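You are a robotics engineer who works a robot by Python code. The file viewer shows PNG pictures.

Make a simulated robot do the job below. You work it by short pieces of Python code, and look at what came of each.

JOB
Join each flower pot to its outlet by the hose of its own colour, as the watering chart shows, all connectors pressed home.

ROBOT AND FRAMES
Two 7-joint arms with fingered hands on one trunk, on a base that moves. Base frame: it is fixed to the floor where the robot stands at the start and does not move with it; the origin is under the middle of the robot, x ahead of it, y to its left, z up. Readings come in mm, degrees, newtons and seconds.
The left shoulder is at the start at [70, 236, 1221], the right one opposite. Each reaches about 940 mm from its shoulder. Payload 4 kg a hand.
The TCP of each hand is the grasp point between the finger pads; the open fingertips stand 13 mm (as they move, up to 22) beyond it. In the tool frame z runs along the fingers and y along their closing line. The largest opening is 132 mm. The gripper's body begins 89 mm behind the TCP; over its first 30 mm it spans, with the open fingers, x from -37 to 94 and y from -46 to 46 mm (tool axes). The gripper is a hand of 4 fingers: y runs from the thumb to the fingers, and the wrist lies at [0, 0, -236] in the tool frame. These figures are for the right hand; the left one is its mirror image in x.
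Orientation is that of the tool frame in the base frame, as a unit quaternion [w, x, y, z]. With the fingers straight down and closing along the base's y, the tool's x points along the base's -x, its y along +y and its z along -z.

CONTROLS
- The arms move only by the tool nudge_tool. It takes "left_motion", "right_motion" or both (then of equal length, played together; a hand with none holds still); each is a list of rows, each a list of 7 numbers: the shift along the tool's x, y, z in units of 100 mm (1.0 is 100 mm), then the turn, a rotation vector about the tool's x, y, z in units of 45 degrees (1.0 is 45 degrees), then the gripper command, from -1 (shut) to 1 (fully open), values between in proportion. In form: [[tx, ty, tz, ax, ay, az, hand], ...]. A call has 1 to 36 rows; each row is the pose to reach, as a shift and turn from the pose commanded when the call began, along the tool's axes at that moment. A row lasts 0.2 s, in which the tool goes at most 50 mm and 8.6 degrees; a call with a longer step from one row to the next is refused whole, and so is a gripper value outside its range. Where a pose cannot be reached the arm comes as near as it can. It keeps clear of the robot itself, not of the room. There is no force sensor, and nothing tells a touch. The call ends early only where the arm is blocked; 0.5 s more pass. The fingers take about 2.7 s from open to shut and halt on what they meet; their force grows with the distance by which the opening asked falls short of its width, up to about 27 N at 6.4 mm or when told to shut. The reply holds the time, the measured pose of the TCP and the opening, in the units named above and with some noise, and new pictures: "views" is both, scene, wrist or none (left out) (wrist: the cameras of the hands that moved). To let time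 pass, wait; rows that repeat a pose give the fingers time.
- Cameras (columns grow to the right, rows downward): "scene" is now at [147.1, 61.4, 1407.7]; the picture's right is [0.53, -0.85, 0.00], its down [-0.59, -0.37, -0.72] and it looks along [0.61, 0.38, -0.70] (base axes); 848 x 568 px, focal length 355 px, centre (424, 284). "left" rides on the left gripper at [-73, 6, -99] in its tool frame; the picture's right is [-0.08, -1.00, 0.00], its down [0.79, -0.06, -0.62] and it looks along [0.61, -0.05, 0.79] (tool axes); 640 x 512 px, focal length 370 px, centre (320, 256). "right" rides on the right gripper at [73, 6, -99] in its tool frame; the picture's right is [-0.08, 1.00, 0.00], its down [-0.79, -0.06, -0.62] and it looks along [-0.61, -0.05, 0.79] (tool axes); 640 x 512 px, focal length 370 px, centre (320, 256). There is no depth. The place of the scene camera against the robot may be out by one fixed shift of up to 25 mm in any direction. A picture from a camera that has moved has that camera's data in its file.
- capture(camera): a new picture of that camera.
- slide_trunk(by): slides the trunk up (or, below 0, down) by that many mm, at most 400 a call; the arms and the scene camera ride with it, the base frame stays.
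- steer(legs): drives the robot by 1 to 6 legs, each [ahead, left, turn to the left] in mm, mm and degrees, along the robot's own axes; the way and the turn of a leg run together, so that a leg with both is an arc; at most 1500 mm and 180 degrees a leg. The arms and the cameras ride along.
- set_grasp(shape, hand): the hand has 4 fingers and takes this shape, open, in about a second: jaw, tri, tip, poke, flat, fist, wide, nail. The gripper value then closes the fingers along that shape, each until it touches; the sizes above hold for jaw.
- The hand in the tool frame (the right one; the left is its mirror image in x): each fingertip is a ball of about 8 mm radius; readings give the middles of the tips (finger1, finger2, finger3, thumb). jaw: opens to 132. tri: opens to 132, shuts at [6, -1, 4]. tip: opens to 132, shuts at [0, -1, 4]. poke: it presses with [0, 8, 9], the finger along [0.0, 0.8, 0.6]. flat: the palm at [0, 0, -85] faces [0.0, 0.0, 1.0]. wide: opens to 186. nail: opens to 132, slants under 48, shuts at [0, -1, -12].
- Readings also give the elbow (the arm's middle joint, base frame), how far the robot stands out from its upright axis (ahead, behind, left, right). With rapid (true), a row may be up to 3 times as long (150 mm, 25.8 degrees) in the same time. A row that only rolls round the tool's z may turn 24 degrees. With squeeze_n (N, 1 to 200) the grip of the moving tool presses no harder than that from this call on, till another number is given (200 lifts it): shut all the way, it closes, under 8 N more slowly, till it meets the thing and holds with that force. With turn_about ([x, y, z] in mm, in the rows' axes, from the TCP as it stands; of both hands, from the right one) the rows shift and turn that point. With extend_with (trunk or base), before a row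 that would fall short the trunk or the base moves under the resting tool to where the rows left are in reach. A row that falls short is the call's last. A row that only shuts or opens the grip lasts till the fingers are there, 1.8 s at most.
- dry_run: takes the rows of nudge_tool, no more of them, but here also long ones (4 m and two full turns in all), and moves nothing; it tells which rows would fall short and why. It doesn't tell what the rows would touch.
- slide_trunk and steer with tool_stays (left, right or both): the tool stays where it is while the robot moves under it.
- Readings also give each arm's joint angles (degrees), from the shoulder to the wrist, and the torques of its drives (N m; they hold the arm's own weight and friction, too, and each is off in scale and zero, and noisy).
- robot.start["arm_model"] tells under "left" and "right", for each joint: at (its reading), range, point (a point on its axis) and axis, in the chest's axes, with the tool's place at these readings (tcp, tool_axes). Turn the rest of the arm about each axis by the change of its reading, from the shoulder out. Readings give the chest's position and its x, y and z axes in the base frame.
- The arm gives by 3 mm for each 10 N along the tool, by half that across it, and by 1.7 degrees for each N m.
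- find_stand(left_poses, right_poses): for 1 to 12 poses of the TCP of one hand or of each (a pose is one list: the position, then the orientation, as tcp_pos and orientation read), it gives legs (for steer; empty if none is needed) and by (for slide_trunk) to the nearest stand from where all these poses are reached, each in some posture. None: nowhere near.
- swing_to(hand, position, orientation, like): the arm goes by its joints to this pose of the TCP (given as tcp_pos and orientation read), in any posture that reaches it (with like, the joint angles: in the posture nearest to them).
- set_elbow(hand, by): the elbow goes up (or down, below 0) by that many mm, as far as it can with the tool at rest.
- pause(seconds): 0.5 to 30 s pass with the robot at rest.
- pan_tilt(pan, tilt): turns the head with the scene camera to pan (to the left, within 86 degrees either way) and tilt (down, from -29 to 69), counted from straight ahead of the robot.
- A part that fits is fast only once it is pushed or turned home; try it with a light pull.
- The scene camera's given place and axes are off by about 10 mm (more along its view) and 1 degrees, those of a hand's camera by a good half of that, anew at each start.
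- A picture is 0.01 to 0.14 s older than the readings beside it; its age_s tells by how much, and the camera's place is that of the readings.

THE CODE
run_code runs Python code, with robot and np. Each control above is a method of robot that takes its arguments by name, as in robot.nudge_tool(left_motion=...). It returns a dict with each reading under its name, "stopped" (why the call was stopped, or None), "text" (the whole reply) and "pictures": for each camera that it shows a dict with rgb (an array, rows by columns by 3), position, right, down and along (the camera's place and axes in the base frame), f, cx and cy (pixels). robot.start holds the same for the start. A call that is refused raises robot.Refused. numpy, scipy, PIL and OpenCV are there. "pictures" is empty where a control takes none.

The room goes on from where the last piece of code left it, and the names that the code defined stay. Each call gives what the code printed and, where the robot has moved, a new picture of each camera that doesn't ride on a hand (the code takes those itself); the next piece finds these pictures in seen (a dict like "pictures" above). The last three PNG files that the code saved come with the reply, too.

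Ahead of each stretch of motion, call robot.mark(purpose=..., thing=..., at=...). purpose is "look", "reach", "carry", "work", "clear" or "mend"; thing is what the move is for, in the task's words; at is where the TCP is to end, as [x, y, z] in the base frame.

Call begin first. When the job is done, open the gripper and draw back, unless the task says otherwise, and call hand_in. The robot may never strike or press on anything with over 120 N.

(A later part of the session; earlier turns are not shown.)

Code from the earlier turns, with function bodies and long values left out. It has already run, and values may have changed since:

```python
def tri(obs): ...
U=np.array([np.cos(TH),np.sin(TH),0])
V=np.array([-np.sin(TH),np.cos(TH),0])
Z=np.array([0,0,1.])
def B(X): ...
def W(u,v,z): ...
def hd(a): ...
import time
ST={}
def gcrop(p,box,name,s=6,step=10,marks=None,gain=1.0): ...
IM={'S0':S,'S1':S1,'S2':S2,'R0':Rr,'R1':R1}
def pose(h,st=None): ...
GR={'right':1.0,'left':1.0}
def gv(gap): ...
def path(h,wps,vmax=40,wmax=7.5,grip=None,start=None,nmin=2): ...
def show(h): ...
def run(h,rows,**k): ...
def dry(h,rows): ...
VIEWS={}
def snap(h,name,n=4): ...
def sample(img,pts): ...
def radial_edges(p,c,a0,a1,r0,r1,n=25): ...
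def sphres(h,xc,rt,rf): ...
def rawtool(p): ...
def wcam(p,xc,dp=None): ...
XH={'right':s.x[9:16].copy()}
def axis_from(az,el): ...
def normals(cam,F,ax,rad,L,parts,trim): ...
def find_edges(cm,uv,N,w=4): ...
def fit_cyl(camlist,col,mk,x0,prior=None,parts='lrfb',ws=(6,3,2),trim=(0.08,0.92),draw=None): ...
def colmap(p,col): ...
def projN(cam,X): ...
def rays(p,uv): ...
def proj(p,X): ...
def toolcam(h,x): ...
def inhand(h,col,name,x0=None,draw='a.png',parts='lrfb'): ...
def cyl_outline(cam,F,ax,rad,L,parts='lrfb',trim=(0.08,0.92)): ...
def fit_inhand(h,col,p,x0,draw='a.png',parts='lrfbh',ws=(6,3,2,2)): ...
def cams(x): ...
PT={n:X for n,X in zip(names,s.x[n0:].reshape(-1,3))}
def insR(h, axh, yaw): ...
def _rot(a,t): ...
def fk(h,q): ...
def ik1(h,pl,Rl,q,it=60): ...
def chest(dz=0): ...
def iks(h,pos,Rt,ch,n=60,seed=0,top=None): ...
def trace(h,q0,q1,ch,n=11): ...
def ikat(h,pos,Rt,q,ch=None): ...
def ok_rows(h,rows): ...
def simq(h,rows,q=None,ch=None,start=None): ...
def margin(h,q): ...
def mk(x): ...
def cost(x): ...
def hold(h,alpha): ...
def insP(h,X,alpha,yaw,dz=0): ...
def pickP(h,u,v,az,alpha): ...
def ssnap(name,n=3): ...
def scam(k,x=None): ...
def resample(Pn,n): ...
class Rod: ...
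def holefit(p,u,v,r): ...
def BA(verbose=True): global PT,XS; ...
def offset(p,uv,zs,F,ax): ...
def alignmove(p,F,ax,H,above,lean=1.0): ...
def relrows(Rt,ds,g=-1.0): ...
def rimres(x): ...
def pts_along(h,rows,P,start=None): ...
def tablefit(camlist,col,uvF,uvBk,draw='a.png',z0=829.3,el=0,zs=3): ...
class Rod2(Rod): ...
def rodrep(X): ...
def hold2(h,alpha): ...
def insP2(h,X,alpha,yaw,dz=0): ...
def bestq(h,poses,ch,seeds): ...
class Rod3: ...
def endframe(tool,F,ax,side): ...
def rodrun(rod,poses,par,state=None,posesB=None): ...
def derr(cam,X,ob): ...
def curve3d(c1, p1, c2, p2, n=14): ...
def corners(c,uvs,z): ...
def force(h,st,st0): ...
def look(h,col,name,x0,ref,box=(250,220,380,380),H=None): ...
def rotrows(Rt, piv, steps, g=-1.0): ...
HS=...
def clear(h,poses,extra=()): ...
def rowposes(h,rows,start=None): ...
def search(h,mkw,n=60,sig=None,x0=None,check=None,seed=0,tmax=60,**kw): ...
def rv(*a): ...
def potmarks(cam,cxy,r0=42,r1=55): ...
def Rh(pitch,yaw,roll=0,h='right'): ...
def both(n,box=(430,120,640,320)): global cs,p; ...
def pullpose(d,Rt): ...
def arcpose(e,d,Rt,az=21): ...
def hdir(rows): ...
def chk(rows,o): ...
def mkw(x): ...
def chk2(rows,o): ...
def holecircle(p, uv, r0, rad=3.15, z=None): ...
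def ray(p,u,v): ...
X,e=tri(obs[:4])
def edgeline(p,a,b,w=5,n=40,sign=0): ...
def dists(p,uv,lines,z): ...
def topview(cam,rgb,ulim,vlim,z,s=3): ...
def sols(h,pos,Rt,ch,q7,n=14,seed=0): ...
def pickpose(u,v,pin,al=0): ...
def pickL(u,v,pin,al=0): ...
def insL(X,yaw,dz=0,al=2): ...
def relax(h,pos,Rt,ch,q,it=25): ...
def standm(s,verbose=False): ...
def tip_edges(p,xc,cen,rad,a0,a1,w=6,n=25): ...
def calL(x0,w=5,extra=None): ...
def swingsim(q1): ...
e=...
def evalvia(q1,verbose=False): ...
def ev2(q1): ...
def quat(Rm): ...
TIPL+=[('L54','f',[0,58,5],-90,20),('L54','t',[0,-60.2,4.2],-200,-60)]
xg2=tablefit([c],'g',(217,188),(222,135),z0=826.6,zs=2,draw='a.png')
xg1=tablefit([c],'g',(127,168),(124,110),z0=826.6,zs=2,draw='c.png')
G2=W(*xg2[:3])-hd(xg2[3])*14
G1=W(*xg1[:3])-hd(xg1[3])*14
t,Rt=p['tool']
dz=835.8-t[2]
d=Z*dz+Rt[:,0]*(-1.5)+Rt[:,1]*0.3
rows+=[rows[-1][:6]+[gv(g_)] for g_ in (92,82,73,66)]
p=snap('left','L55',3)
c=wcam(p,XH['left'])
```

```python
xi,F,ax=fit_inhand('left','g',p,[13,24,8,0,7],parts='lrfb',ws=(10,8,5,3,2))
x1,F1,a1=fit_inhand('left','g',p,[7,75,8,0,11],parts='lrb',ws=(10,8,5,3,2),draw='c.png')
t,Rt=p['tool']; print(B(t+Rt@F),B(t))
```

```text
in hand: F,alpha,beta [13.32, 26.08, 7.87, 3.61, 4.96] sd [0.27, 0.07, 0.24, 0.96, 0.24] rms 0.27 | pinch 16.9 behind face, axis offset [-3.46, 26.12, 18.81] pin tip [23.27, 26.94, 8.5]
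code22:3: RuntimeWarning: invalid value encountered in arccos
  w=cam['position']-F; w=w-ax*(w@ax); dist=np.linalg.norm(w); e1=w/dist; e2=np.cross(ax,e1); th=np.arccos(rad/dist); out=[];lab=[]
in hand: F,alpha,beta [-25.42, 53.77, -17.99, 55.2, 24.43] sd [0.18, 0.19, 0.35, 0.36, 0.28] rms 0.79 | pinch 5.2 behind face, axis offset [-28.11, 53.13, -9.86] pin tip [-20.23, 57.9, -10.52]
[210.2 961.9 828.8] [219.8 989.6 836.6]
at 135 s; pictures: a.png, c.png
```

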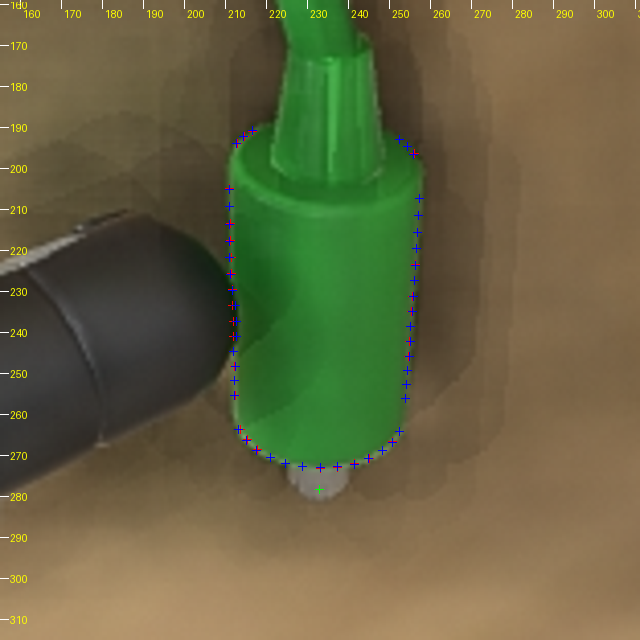

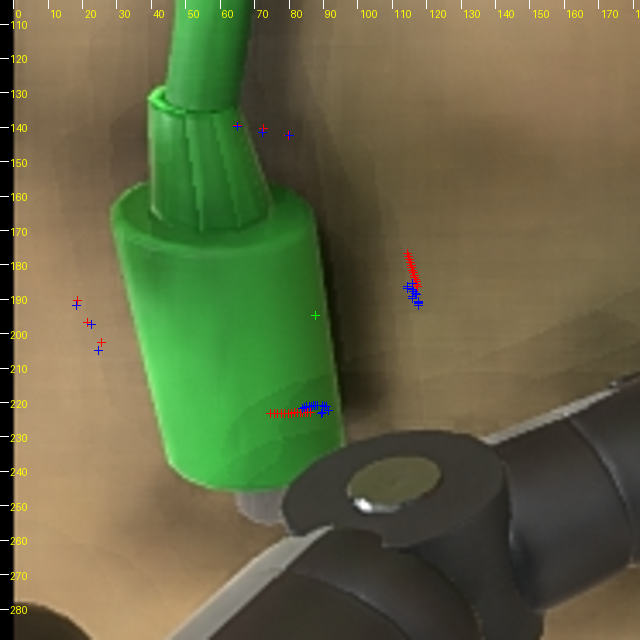

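```python
seq=[(66,-3,0),(60,-6,0),(54,-10,0),(48,-14.3,0),(40,-16.8,4),(32,-16.8,9.5),(26,-16.8,14.5)]
rows=[[0,dy/100,-dz/100,0,0,0,gv(g_)] for g_,dz,dy in seq]
r=run('left',rows)
p=snap('left','L56',3); p['tool']=rawtool(p); c=wcam(p,XH['left'])
gcrop(p,(0,0,640,512),'b.png',2,step=40,gain=1.2); print(force('left',ST,VIEWS['L54']['st']))
xi,F,ax=fit_inhand('left','g',p,[13.5,1,-9,2,2],parts='lrfb',ws=(12,8,5,3,2))
```

```text
t 136.7 stopped None tcp [210.  979.2 820.6] z [0.0, 0.0, -1.0] gap 30.7 
 q [129.1, 43.8, -136.2, 84.8, -75.7, 28.5, 2.1] elbow [ -47.8 1116.2 1171.5] chest [-441.1  744.3 1022.8] 
 tips [[-23.4, 101.0, -11.0], [-0.2, 22.0, -11.6], [23.2, 98.5, -7.5], [0.4, -23.1, -11.8]] 
 tau [19.63, -5.1, 6.63, -3.38, -0.25, 0.42, 0.02]
[ 0.8  0.3 -1. ]
in hand: F,alpha,beta [13.01, 4.36, -8.43, 3.73, 2.04] sd [0.23, 0.05, 0.19, 0.72, 0.19] rms 0.19 | pinch 13.4 behind face, axis offset [-0.37, 5.38, 2.7] pin tip [22.98, 4.72, -7.78]
at 137 s; pictures: scene, b.png, a.png
```

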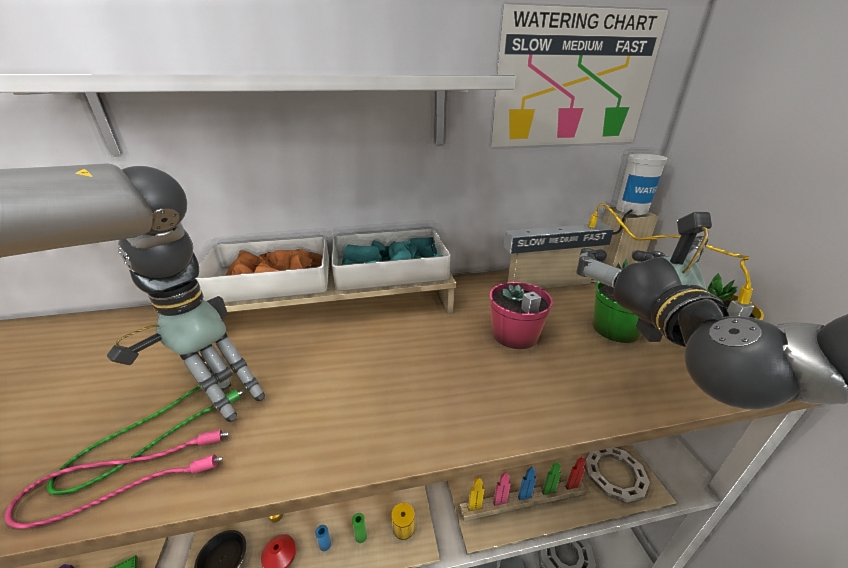

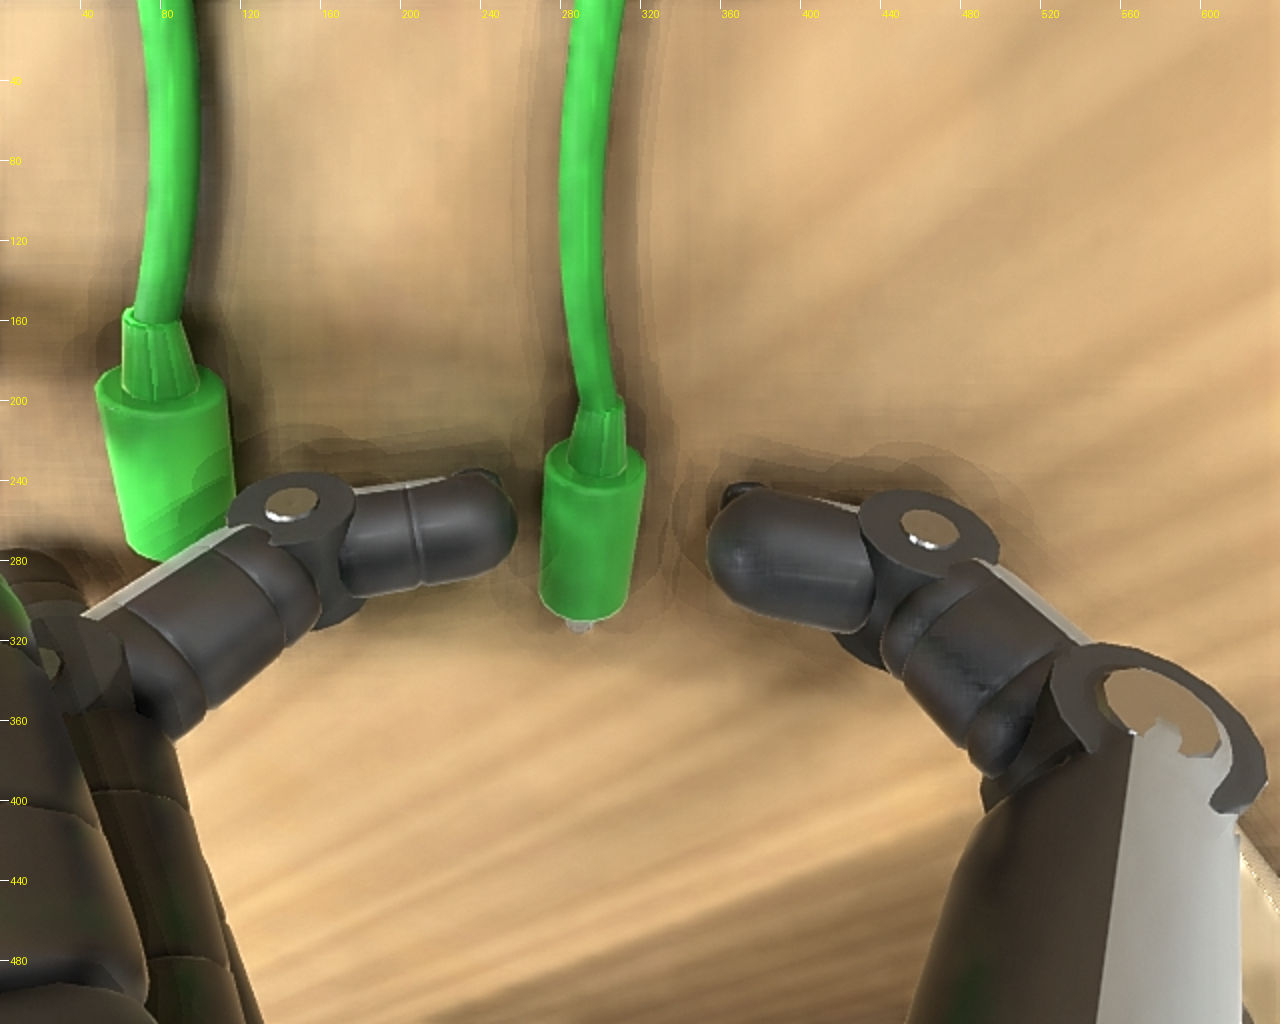

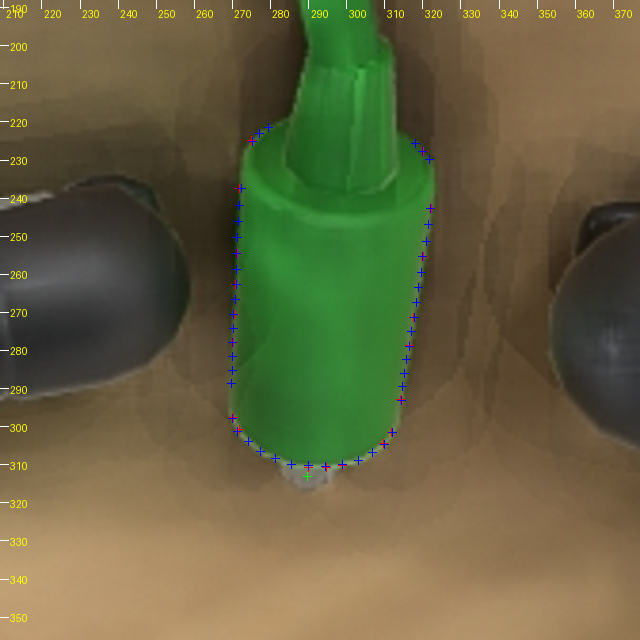

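```python
r=run('left',[[-0.012,0.03,0.005,0,0,0,gv(22)],[-0.012,0.03,0.005,0,0,0,-1.0]],squeeze_n=8)
p=snap('left','L57',2); p['tool']=rawtool(p); c=wcam(p,XH['left'])
gcrop(p,(0,0,640,512),'b.png',2,step=40,gain=1.2); print(force('left',ST,VIEWS['L54']['st']))
xi,F,ax=fit_inhand('left','g',p,[14.2,-1,-9,3,1],ws=(10,8,5,3,2))
```

```text
t 138.6 stopped None tcp [206.8 976.7 821.4] z [-0.002, -0.003, -1.0] gap 8.6 
 q [129.3, 44.1, -135.9, 85.5, -75.8, 28.4, 2.5] elbow [ -46.5 1117.  1174.6] chest [-441.3  744.3 1022.9] 
 tips [[-23.2, 93.4, -5.1], [-0.1, 10.5, -10.9], [23.2, 93.9, -4.7], [-0.7, -16.1, -13.2]] 
 tau [19.2, -5.82, 6.23, -3.35, -0.33, -0.01, -0.03]
[-0.3 -0.9 -0.2]
in hand: F,alpha,beta [14.16, -2.04, -8.55, 1.69, 0.56] sd [0.37, 0.04, 0.25, 1.15, 0.17] rms 0.24 | pinch 14.3 behind face, axis offset [-0.08, -0.68, 3.03] pin tip [24.16, -1.94, -8.26]
at 139 s; pictures: scene, b.png, a.png
```

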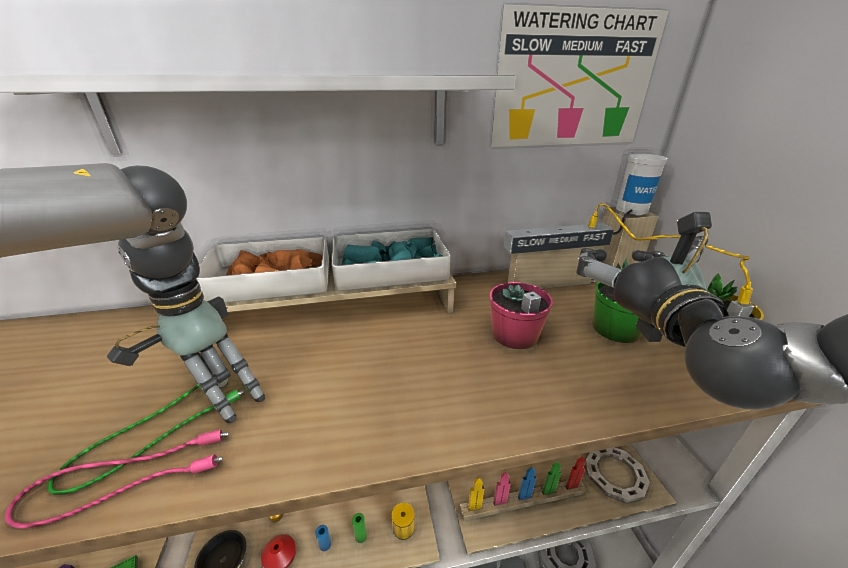

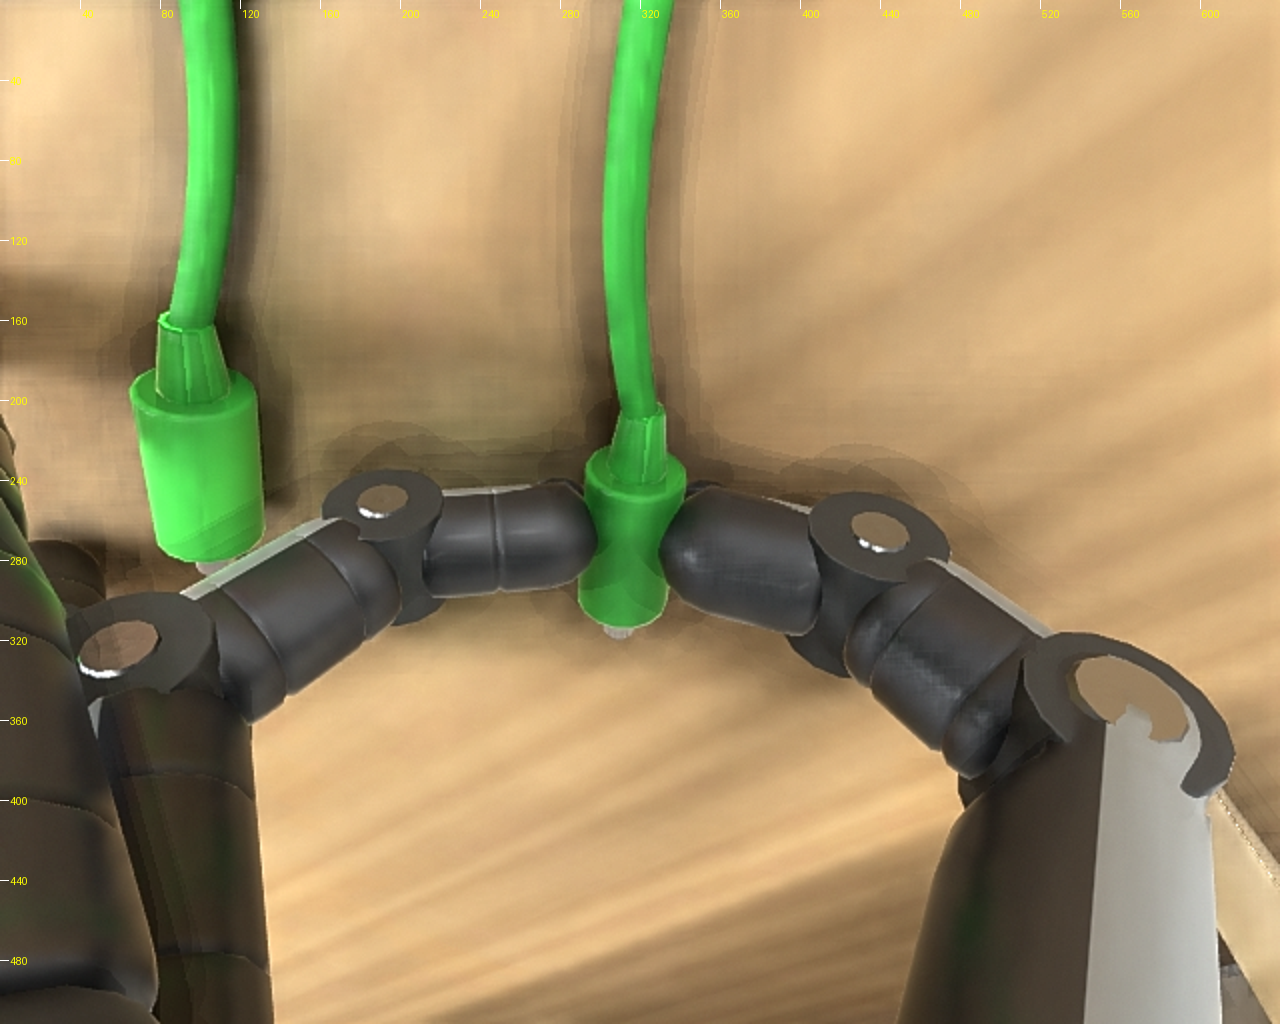

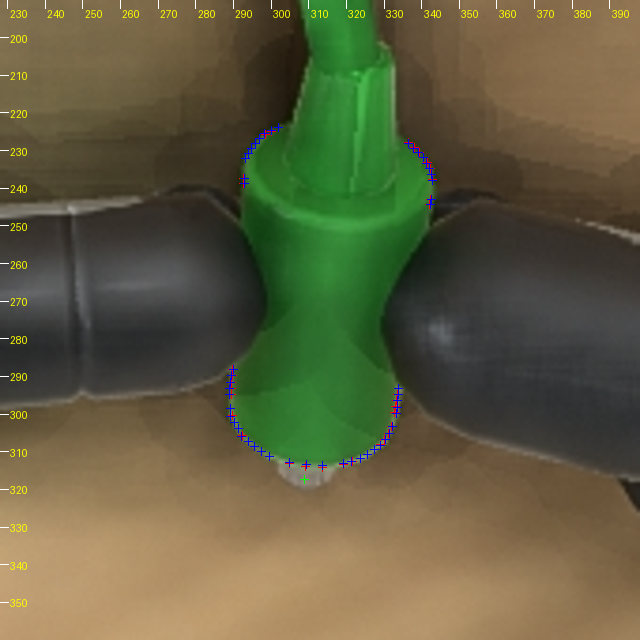

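```python
HS[7]=[23,79,3,9]; HS[8]=[-23,79,3,9]; HS=np.vstack([HS,[[23,98,-10,9],[-23,98,-10,9]]])
p0,R0_=pose('left'); wps=[(p0+Z*22+hd(-56)*6,R0_),(W(228,915,856),rv(0,0,-12)@R0_),(W(228,835,872),rv(0,0,-30)@R0_)]
rows=path('left',wps,vmax=24); print(len(rows),ok_rows('left',rows),clear('left',rowposes('left',rows)[2:]))
robot.mark(purpose='carry',thing='green hose, out from under the pink one',at=[float(v) for v in wps[-1][0]])
r=run('left',rows,squeeze_n=17)
p=snap('left','L58',1); p['tool']=rawtool(p); xi,F,ax=fit_inhand('left','g',p,xi,ws=(8,5,3,2))
cs=ssnap('S58',3); topview(cs,IM['S58']['rgb'],(-20,330),(700,1200),824,2.4).save('b.png')
```

```text
9 (True, 'every row is in reach') {'table': (20, 7), 'rack': (10, 5)}
t 141.0 stopped None tcp [230.  835.8 869.9] z [0.0, 0.0, -1.0] gap 6.1 
 q [127.5, 23.4, -133.7, 73.9, -74.3, 39.7, -18.4] elbow [ -23.8  998.8 1205.5] chest [-441.1  744.3 1023.7] 
 tips [[-23.0, 77.3, 3.1], [-0.1, 10.5, -10.9], [22.7, 78.0, 4.0], [0.3, -14.4, -13.3]] 
 tau [22.86, -0.9, 5.42, -4.55, -0.15, 0.24, 0.09]
in hand: F,alpha,beta [14.68, -2.26, -7.56, 0.67, 0.09] sd [0.35, 0.04, 0.24, 1.13, 0.16] rms 0.19 | pinch 14.7 behind face, axis offset [-0.05, -0.78, 4.27] pin tip [24.67, -2.24, -7.44]
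at 141 s; pictures: scene, a.png, b.png
```

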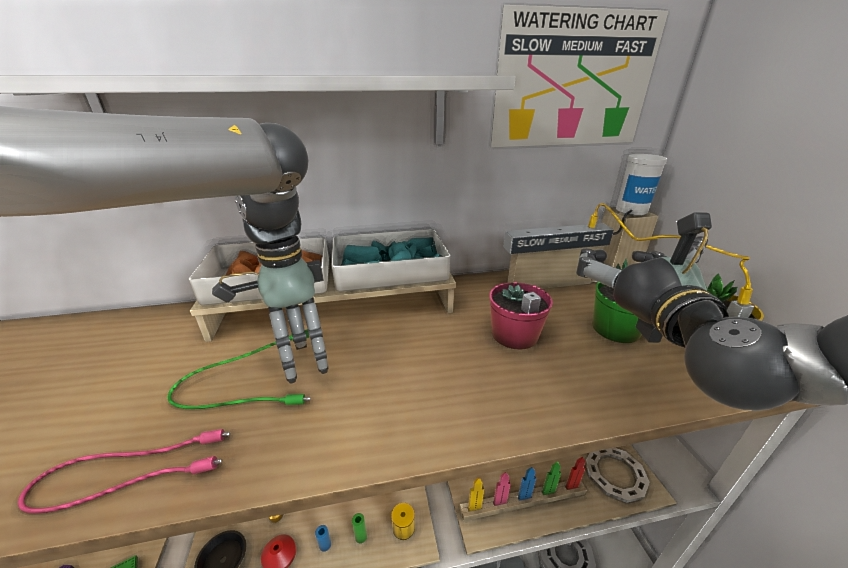

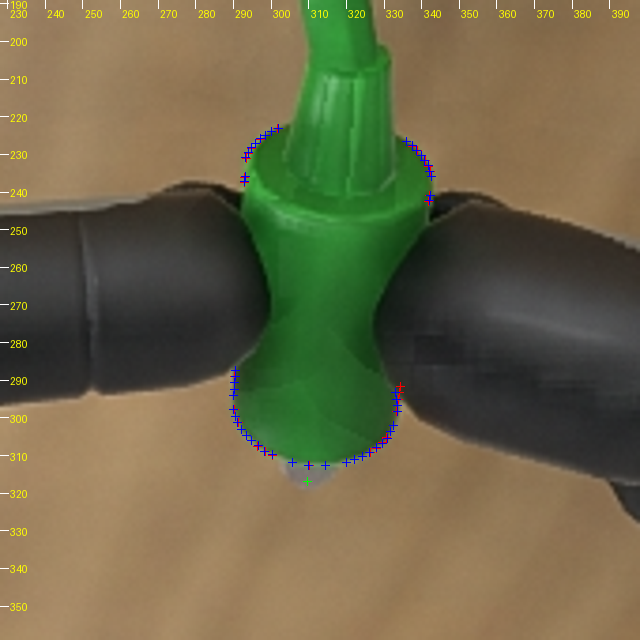

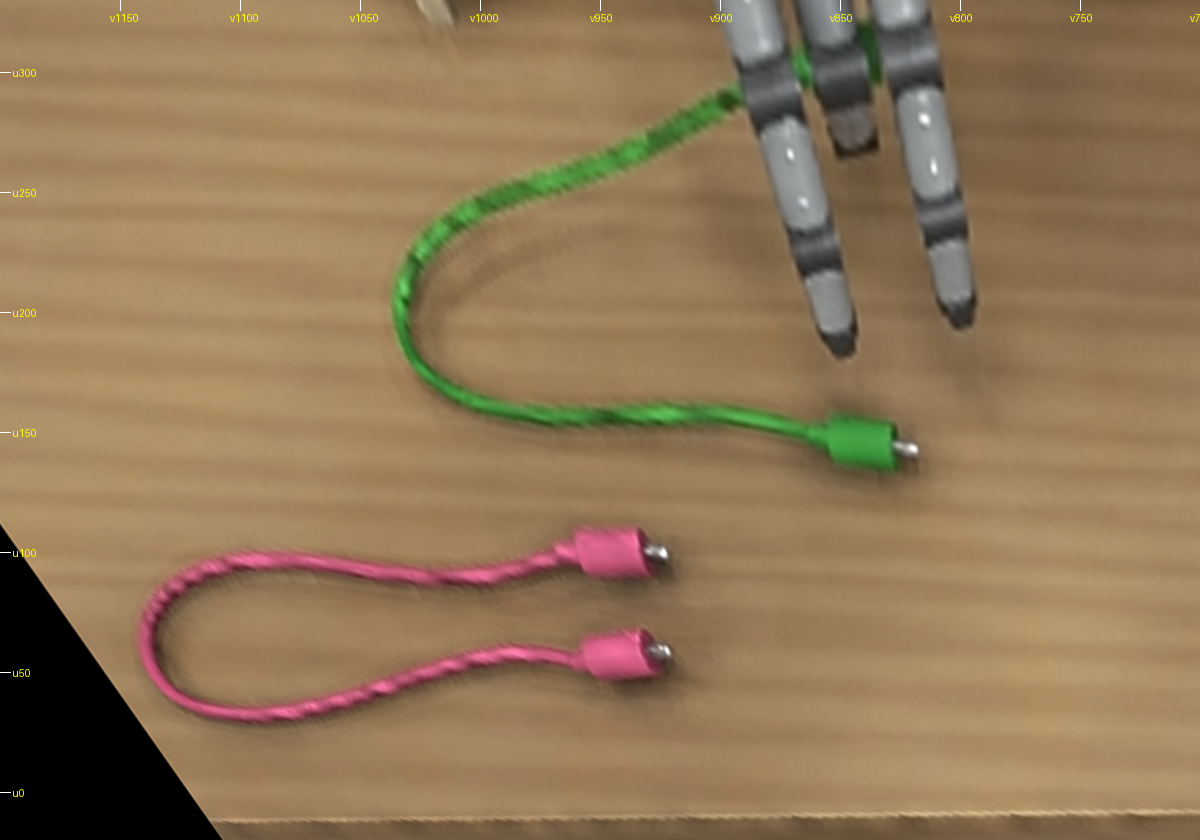

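```python
def RL(pitch,h,roll=0): return Rh(pitch,h,roll,'left')
p0,R0_=pose('left'); print(np.degrees(np.arctan2(-R0_[:,0]@V,-R0_[:,0]@U)), np.abs(RL(90,104)-R0_).max())
def mkw(x): return [(W(185+x[0],800+x[1],1000+x[2]),rv(*x[3:6])@RL(80,75)),(W(150+x[6],720+x[7],1160+x[8]),rv(*x[9:12])@RL(55,10)),(W(150,600,1300),RL(20+x[12],-48+x[13]))]
def chk(rows,o):
    ps=rowposes('left',rows); cl=clear('left',ps[1:]); c_=sum(max(0,20-v[0]) for v in cl.values())*.5
    for t_,R_ in ps:
        g=R_.T@-Z; c_+=max(0,abs(g[1])-max(.1,g[2]*.6))*8
    return c_
x=search('left',mkw,n=200,sig=np.array([15,15,15,10,10,15]*2+[8,8.]),x0=np.zeros(14),check=chk,vmax=36,tmax=100)
rows=path('left',mkw(x),vmax=36); print(clear('left',rowposes('left',rows)[1:]))
for (t,Rt),o in zip(rowposes('left',rows),simq('left',rows)): print(B(t).round(),np.round(Rt.T@-Z,2).tolist(),o[0].round(),B(o[2]).round())
```

```text
104.08295905230428 0.0012095967530983964
22.1 [-11.0, -31.0, -10.0, -12.0, -17.0, -2.0, 51.0, 4.0, -3.0, -16.0, -7.0, -10.0, 15.0, 16.0] 22 True  min margin 12 [ 157.   14. -108.   74.  -66.   23. -126.]
{}
[225. 830. 878.] [-0.0, 0.02, 1.0] [ 129.   23. -134.   76.  -73.   39.  -18.] [ -27.  997. 1214.]
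[212. 818. 899.] [-0.0, 0.08, 1.0] [ 133.   24. -133.   82.  -72.   37.  -17.] [ -41. 1004. 1232.]
[196. 801. 926.] [0.0, 0.15, 0.99] [ 138.   24. -132.   88.  -70.   35.  -17.] [ -59. 1010. 1252.]
[184. 787. 951.] [0.01, 0.22, 0.98] [ 142.   24. -131.   93.  -69.   33.  -19.] [ -76. 1014. 1270.]
[176. 775. 975.] [0.03, 0.29, 0.96] [ 146.   24. -130.   97.  -67.   31.  -21.] [ -92. 1018. 1283.]
[174. 767. 996.] [0.07, 0.34, 0.94] [ 149.   24. -129.   98.  -66.   30.  -25.] [-105. 1019. 1294.]
[ 175.  761. 1016.] [0.13, 0.37, 0.92] [ 151.   23. -129.   98.  -66.   30.  -31.] [-115. 1014. 1302.]
[ 178.  756. 1033.] [0.19, 0.4, 0.9] [ 152.   22. -129.   98.  -66.   29.  -38.] [-123. 1013. 1308.]
[ 181.  752. 1050.] [0.25, 0.41, 0.88] [ 153.   22. -129.   98.  -66.   28.  -45.] [-129. 1013. 1312.]
[ 185.  749. 1066.] [0.32, 0.41, 0.85] [ 154.   22. -128.   97.  -66.   26.  -52.] [-134. 1016. 1315.]
[ 190.  746. 1081.] [0.38, 0.41, 0.83] [ 155.   23. -127.   97.  -65.   25.  -59.] [-137. 1020. 1316.]
[ 194.  742. 1097.] [0.44, 0.39, 0.81] [ 156.   23. -126.   97.  -65.   23.  -66.] [-140. 1024. 1317.]
[ 197.  738. 1114.] [0.5, 0.37, 0.78] [ 156.   24. -125.   96.  -65.   22.  -74.] [-142. 1029. 1317.]
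[ 200.  733. 1132.] [0.56, 0.34, 0.76] [ 156.   25. -124.   95.  -64.   21.  -82.] [-144. 1034. 1316.]
[ 201.  726. 1151.] [0.61, 0.3, 0.73] [ 157.   26. -122.   94.  -64.   21.  -90.] [-145. 1037. 1316.]
[ 200.  715. 1175.] [0.66, 0.26, 0.7] [ 157.   25. -120.   92.  -64.   21.  -97.] [-147. 1036. 1317.]
[ 193.  695. 1202.] [0.71, 0.21, 0.67] [ 157.   24. -118.   89.  -64.   21. -103.] [-150. 1029. 1321.]
[ 183.  672. 1228.] [0.75, 0.15, 0.64] [ 157.   22. -115.   86.  -65.   21. -109.] [-154. 1017. 1326.]
[ 173.  648. 1252.] [0.78, 0.1, 0.62] [ 157.   20. -113.   83.  -65.   22. -114.] [-157. 1003. 1331.]
[ 161.  624. 1276.] [0.8, 0.05, 0.6] [ 158.   17. -111.   79.  -65.   22. -120.] [-162.  986. 1335.]
[ 153.  607. 1293.] [0.81, 0.01, 0.58] [ 158.   15. -109.   75.  -66.   23. -124.] [-165.  973. 1338.]
[ 150.  600. 1300.] [0.82, -0.0, 0.58] [ 157.   14. -108.   74.  -66.   23. -126.] [-165.  968. 1338.]
at 141 s; pictures: scene
```

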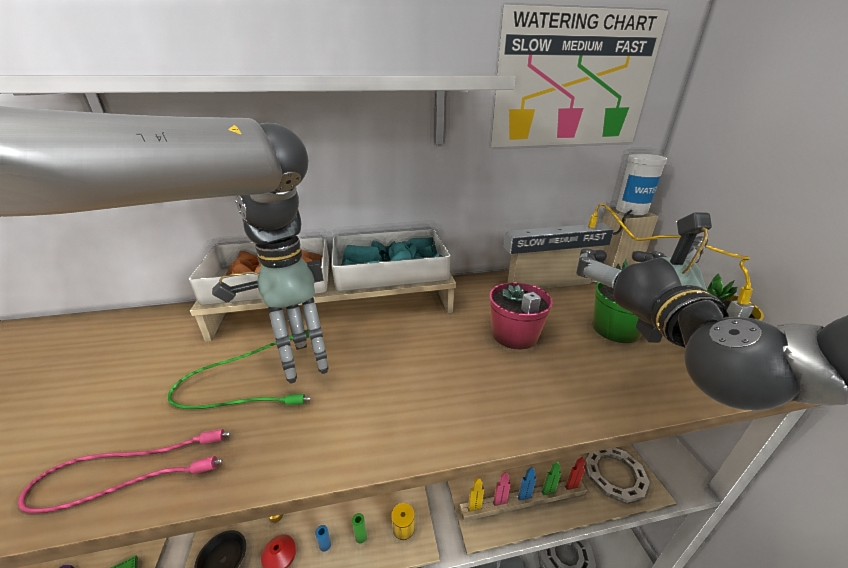

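```python
def mkw(x): return [(W(165+x[0],790+x[1],995+x[2]),rv(*x[3:6])@RL(80,80)),(W(115+x[6]*.3,710+x[7],1160+x[8]),rv(*x[9:12])@RL(55,10)),(W(105,590,1300),RL(30+x[12],-40+x[13]))]
x0=np.array([0,-10,-5,-12,-17,-2,0,0,0,-16,-7,-10,3,3.])
x=search('left',mkw,n=200,sig=np.array([10,15,15,8,8,12]*2+[6,6.]),x0=x0,check=chk,vmax=36,tmax=100)
rows=path('left',mkw(x),vmax=36); print(clear('left',rowposes('left',rows)[1:]))
for (t,Rt),o in list(zip(rowposes('left',rows),simq('left',rows)))[::2]: print(B(t).round(),np.round(Rt.T@-Z,2).tolist(),o[0].round(),B(o[2]).round())
```

```text
22.1 [5.0, 17.0, -34.0, -19.0, -12.0, 1.0, 6.0, -14.0, -49.0, -24.0, -5.0, -3.0, 1.0, 4.0] 22 True  min margin 12 [ 157.   19. -100.   85.  -67.   16. -121.]
{}
[224. 834. 879.] [-0.01, 0.02, 1.0] [ 129.   24. -134.   77.  -73.   39.  -18.] [ -28. 1004. 1214.]
[190. 820. 926.] [-0.08, 0.14, 0.99] [ 139.   31. -131.   93.  -69.   34.  -18.] [ -65. 1052. 1244.]
[165. 803. 970.] [-0.09, 0.28, 0.96] [ 147.   35. -128.  102.  -66.   30.  -22.] [ -96. 1079. 1263.]
[ 150.  783. 1003.] [0.03, 0.38, 0.93] [ 152.   32. -127.  106.  -65.   28.  -29.] [-118. 1070. 1286.]
[ 138.  761. 1030.] [0.17, 0.44, 0.88] [ 155.   31. -124.  109.  -66.   25.  -37.] [-133. 1064. 1299.]
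[ 128.  738. 1057.] [0.31, 0.46, 0.83] [ 156.   30. -120.  111.  -66.   21.  -47.] [-142. 1059. 1307.]
[ 121.  713. 1087.] [0.45, 0.44, 0.77] [ 157.   29. -116.  112.  -67.   18.  -58.] [-147. 1056. 1311.]
[ 115.  686. 1127.] [0.59, 0.39, 0.71] [ 157.   28. -112.  110.  -67.   16.  -71.] [-152. 1050. 1316.]
[ 110.  656. 1177.] [0.72, 0.28, 0.64] [ 158.   26. -108.  105.  -67.   15.  -85.] [-158. 1039. 1323.]
[ 107.  624. 1237.] [0.81, 0.15, 0.57] [ 158.   23. -104.   97.  -67.   15. -102.] [-162. 1024. 1329.]
[ 105.  595. 1291.] [0.85, 0.02, 0.52] [ 158.   20. -101.   87.  -66.   16. -118.] [-164. 1004. 1334.]
at 141 s; pictures: scene
```

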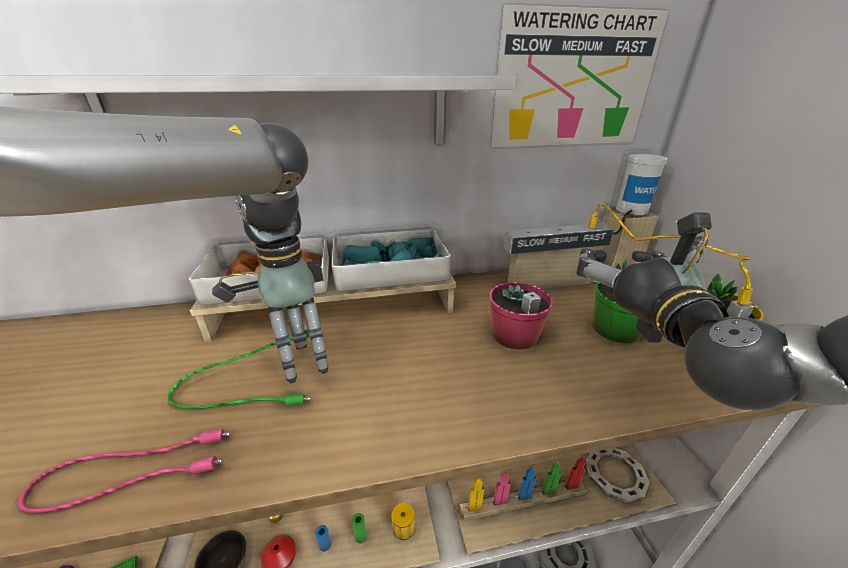

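```python
robot.mark(purpose='carry',thing='green hose to the pots',at=[float(v) for v in mkw(x)[-1][0]])
r=run('left',rows)
p=snap('left','L59',1); p['tool']=rawtool(p); gcrop(p,(0,0,640,512),'b.png',2,step=40,gain=1.2); xi,F,ax=fit_inhand('left','g',p,xi,ws=(8,5,3,2))
cs=ssnap('S59',3); gcrop(IM['S59'],(300,0,620,400),'c.png',3.5,step=20);
```

```text
t 146.4 stopped None tcp [ 105.3  590.7 1299.7] z [0.697, -0.503, -0.512] gap 5.8 
 q [157.0, 19.2, -99.5, 85.5, -67.2, 16.0, -121.0] elbow [-162.8 1000.3 1335.3] chest [-442.7  743.6 1024.7] 
 tips [[-22.9, 77.4, 3.6], [-0.1, 10.5, -10.9], [22.7, 78.0, 4.0], [-0.1, -14.3, -11.6]] 
 tau [12.68, 2.6, 3.89, -6.3, 0.8, -0.59, -0.04]
in hand: F,alpha,beta [14.11, -2.55, -8.0, 0.58, -0.08] sd [0.35, 0.04, 0.24, 1.14, 0.17] rms 0.25 | pinch 14.2 behind face, axis offset [-0.04, -1.03, 3.85] pin tip [24.11, -2.57, -7.9]
at 149 s; pictures: scene, b.png, a.png, c.png
```

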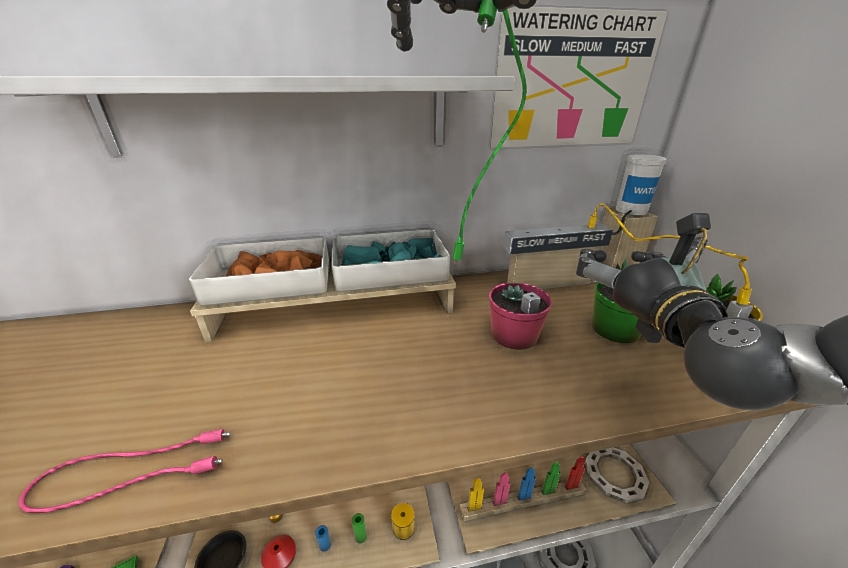

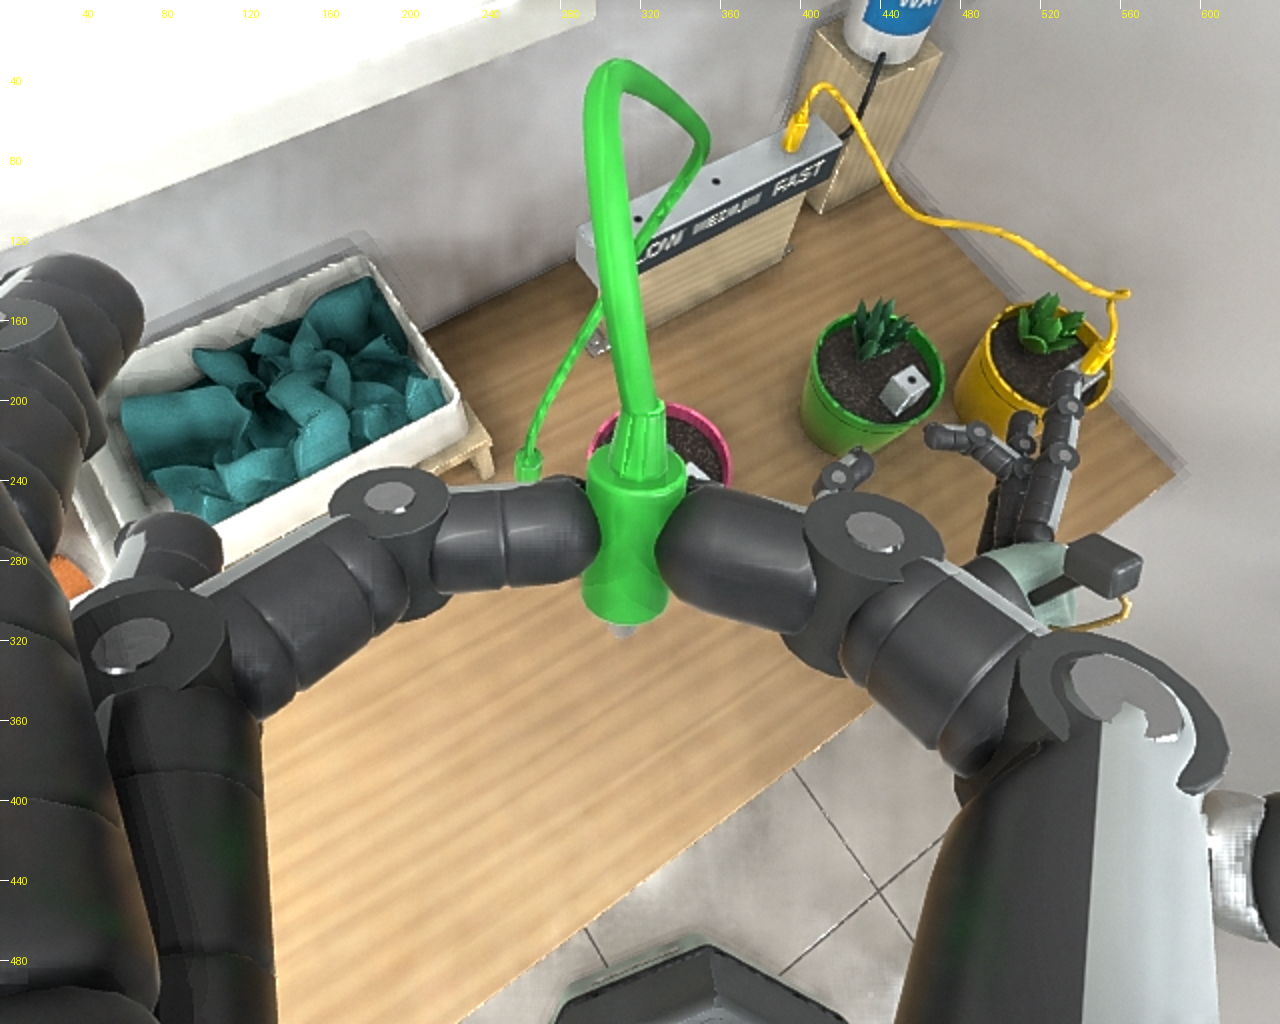

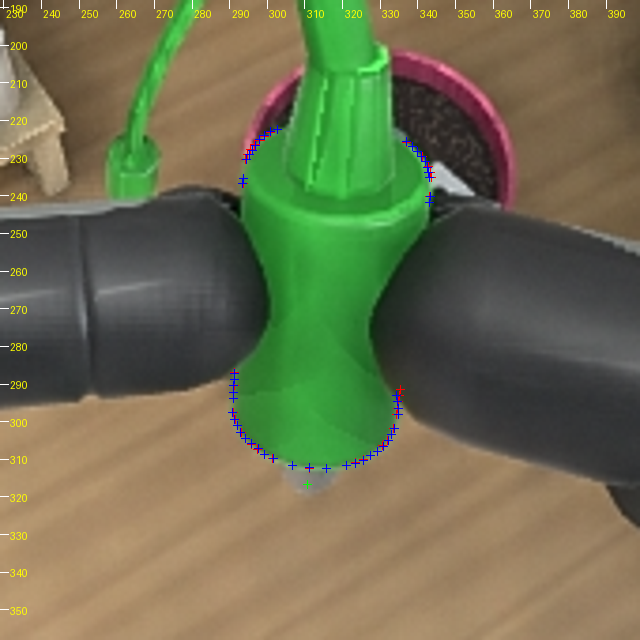

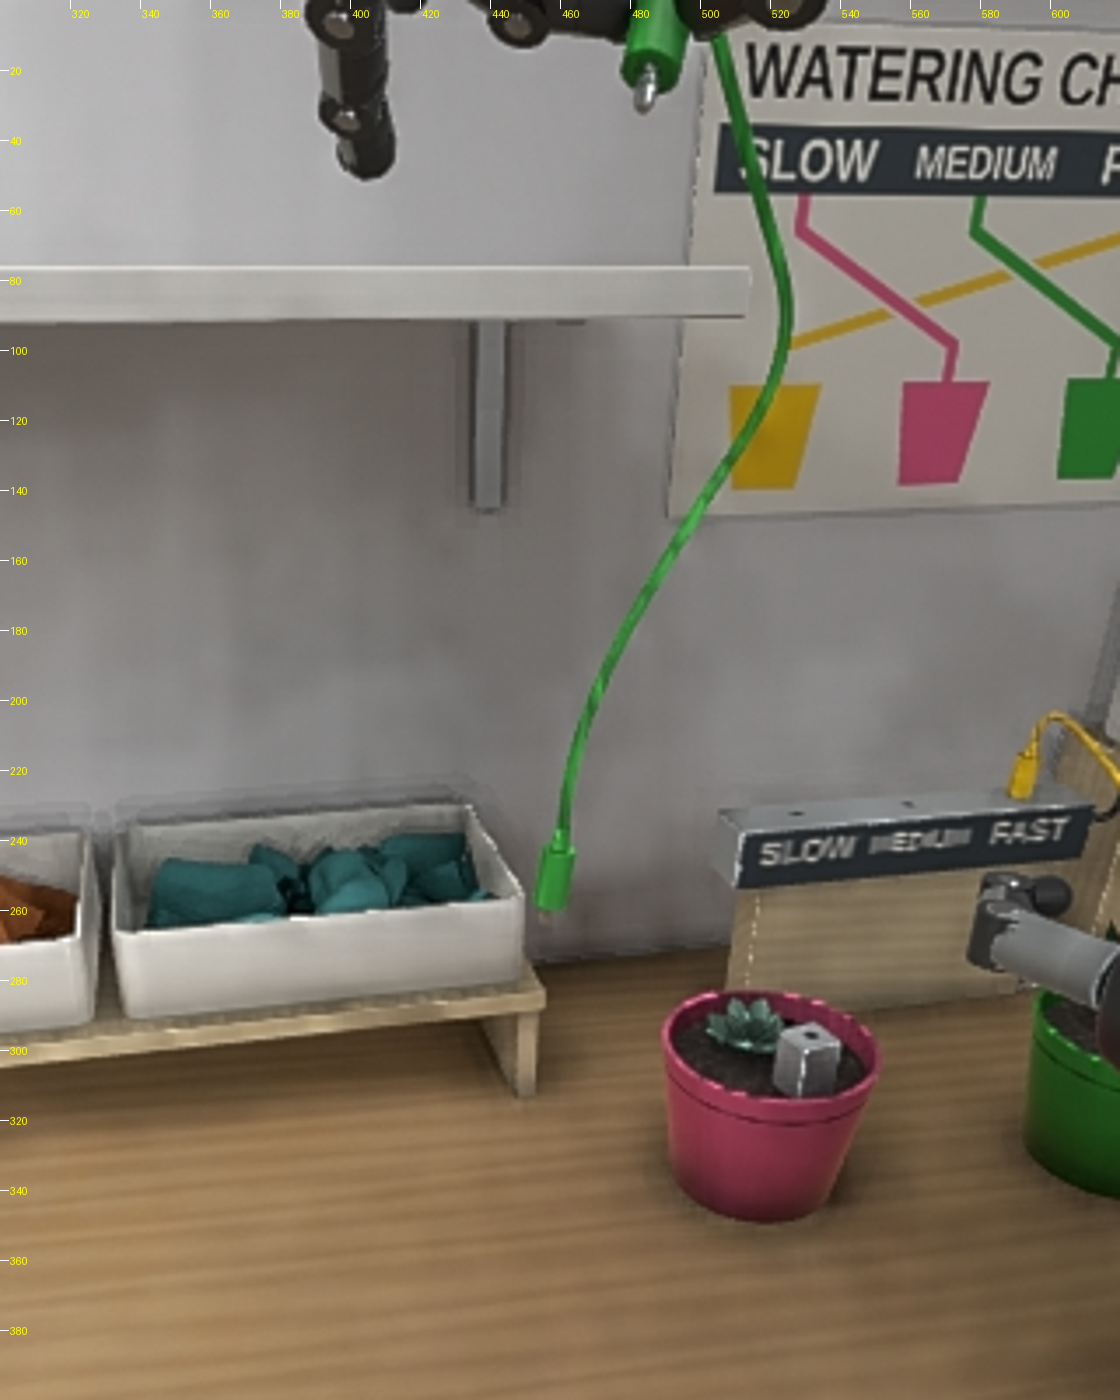

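```python
def greenblob(p,box):
    a=p['rgb'].astype(float)[box[1]:box[3],box[0]:box[2]]; k=np.clip(a[...,1]-a[...,0]-25,0,None); yy,xx=np.mgrid[box[1]:box[3],box[0]:box[2]]+.5; return round((k*xx).sum()/k.sum(),2),round((k*yy).sum()/k.sum(),2)
for i in range(5):
    r=robot.capture(camera='scene'); print(r['t'],greenblob(r['pictures']['scene'],(440,238,480,266)))
p=snap('left','L59',3); p['tool']=rawtool(p); cs=ssnap('S59',3)
LOBS=[]
for k,uv in [('slow',(319,109)),('med',(358,91)),('gsock',(456,190))]:
    Hh=holefit(p,*uv,4); print(k,Hh,proj(wcam(p,XH['left']),PT[k])); LOBS.append(('L59',k,Hh[:2]))
def exL(x): return np.concatenate([(proj(wcam(VIEWS[n],x),PT[k])-uv)/1.0 for n,k,uv in LOBS])
XH['left']=calL(XH['left'],w=3,extra=exL); print(exL(XH['left']).round(1))
c=wcam(p,XH['left']); X,e=tri([(cs,458.7,243),(c,264.5,231)]); print(B(X),e,B(X)-B(pose('left')[0]))
gcrop(p,(240,200,290,250),'a.png',12); gcrop(IM['S59'],(440,230,480,275),'b.png',14);
```

```text
Traceback (most recent call last):
  File "code149", line 4, in <module>
    r=robot.capture(camera='scene'); print(r['t'],greenblob(r['pictures']['scene'],(440,238,480,266)))
                                           ~^^^^^
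KeyError: 't'
at 150 s; pictures: none, as the robot has not moved
```

```python
for i in range(5):
    r=robot.capture(camera='scene'); print(greenblob(r['pictures']['scene'],(440,238,480,266))); time.sleep(.12)
p=snap('left','L59',3); p['tool']=rawtool(p); cs=ssnap('S59',3)
LOBS=[]
for k,uv in [('slow',(319,109)),('med',(358,91)),('gsock',(456,190))]:
    Hh=holefit(p,*uv,4); print(k,Hh,proj(wcam(p,XH['left']),PT[k])); LOBS.append(('L59',k,Hh[:2]))
def exL(x): return np.concatenate([(proj(wcam(VIEWS[n],x),PT[k])-uv)/1.0 for n,k,uv in LOBS])
XH['left']=calL(XH['left'],w=3,extra=exL); print(exL(XH['left']).round(1))
gcrop(p,(240,200,290,250),'a.png',12); gcrop(IM['S59'],(440,230,480,275),'b.png',14);
```

```text
(np.float64(457.68), np.float64(250.93))
(np.float64(457.69), np.float64(250.93))
(np.float64(457.69), np.float64(250.94))
(np.float64(457.68), np.float64(250.94))
(np.float64(457.67), np.float64(250.94))
slow (319.045262287909, 109.46801011230492, 12.167406092871932) [319.1 109.7]
med (358.11938595581364, 90.69157763717456, 10.930839002267575) [358.3  91.3]
gsock (456.10299517763127, 189.9228863425209, 11.781600208496222) [455.6 189.8]
[2.71, -0.83, 3.76, -0.34, 0.53, -0.09, 9.47, 8.23] [0.4, 0.31, 0.3, 0.1, 0.12, 0.11, 0.21, 0.18] rms 0.18
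[ 0.1 -0.   0.3  0.3 -0.4 -0.3]
at 150 s; pictures: a.png, b.png
```

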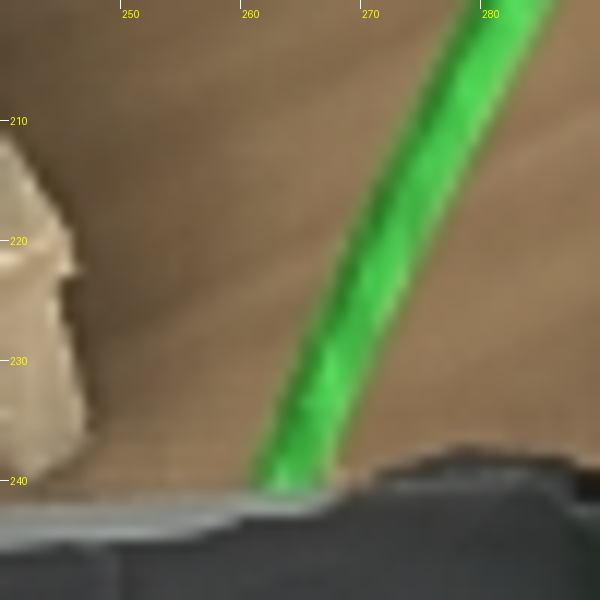

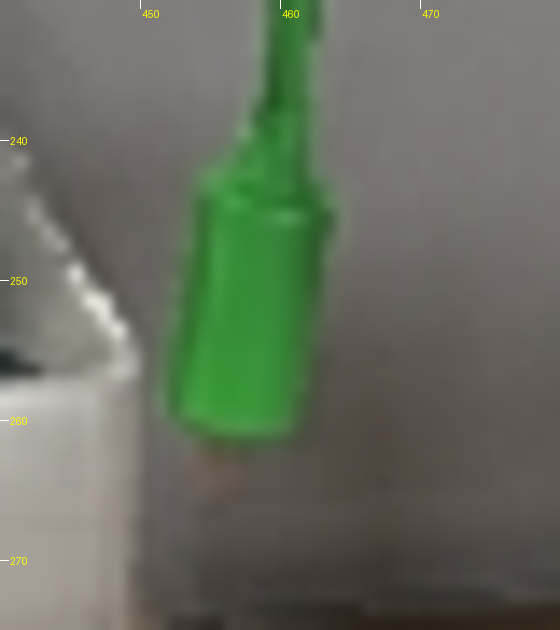

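```python
c=wcam(p,XH['left'])
def hosept(p,y,x0,x1):
    a=p['rgb'].astype(float)[y,x0:x1]; k=np.clip(a[:,1]-a[:,0]-15,0,None); return (k@(np.arange(x0,x1)+.5))/k.sum(),y+.5
SC=[hosept(IM['S59'],y,450,530) for y in range(150,240)]
for yl in (160,180,200,220,238):
    uvl=hosept(p,yl,255,305); best=min(((tri([(cs,*s),(c,*uvl)])) for s in SC),key=lambda a:a[1][0]); print(uvl,B(best[0]),np.round(best[1],1))
Xh=best[0]; o_,d_=ray(cs,457.6,251.5); s_=((Xh-o_)[:2]@d_[:2])/(d_[:2]@d_[:2]); Xp=o_+d_*s_; print('plug',B(Xp),B(Xp)-B(pose('left')[0]))
show('right')
```

```text
(np.float64(302.2527839643653), 160.5) [ 212.7  522.3 1163.2] [3. 3.]
(np.float64(292.60093457943924), 180.5) [ 203.7  533.5 1157. ] [0.1 0.1]
(np.float64(282.53639514731367), 200.5) [ 200.7  544.9 1139.9] [0.1 0.1]
(np.float64(272.3577235772358), 220.5) [ 198.3  556.9 1119.7] [0. 0.]
(np.float64(288.4424778761062), 238.5) [ 167.6  559.4 1144.1] [0.1 0.1]
plug [ 175.2  584.8 1035.5] [  69.9   -5.9 -264.2]
t 146.4 stopped None tcp [ 137.8  362.1 1030.2] z [0.976, -0.215, -0.035] gap 37.2 
 q [130.3, 59.1, -129.2, 130.5, -11.9, -60.2, -150.3] elbow [-350.9  182.2 1137.8] chest [-442.7  743.6 1024.7] 
 tips [[22.6, 103.0, -12.9], [0.1, 26.8, -11.1], [-22.9, 102.8, -12.1], [-0.5, -28.1, -12.0]] 
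 tau [14.41, -5.07, 9.38, -2.96, 1.34, -0.39, -0.12]
at 150 s; pictures: none, as the robot has not moved
```

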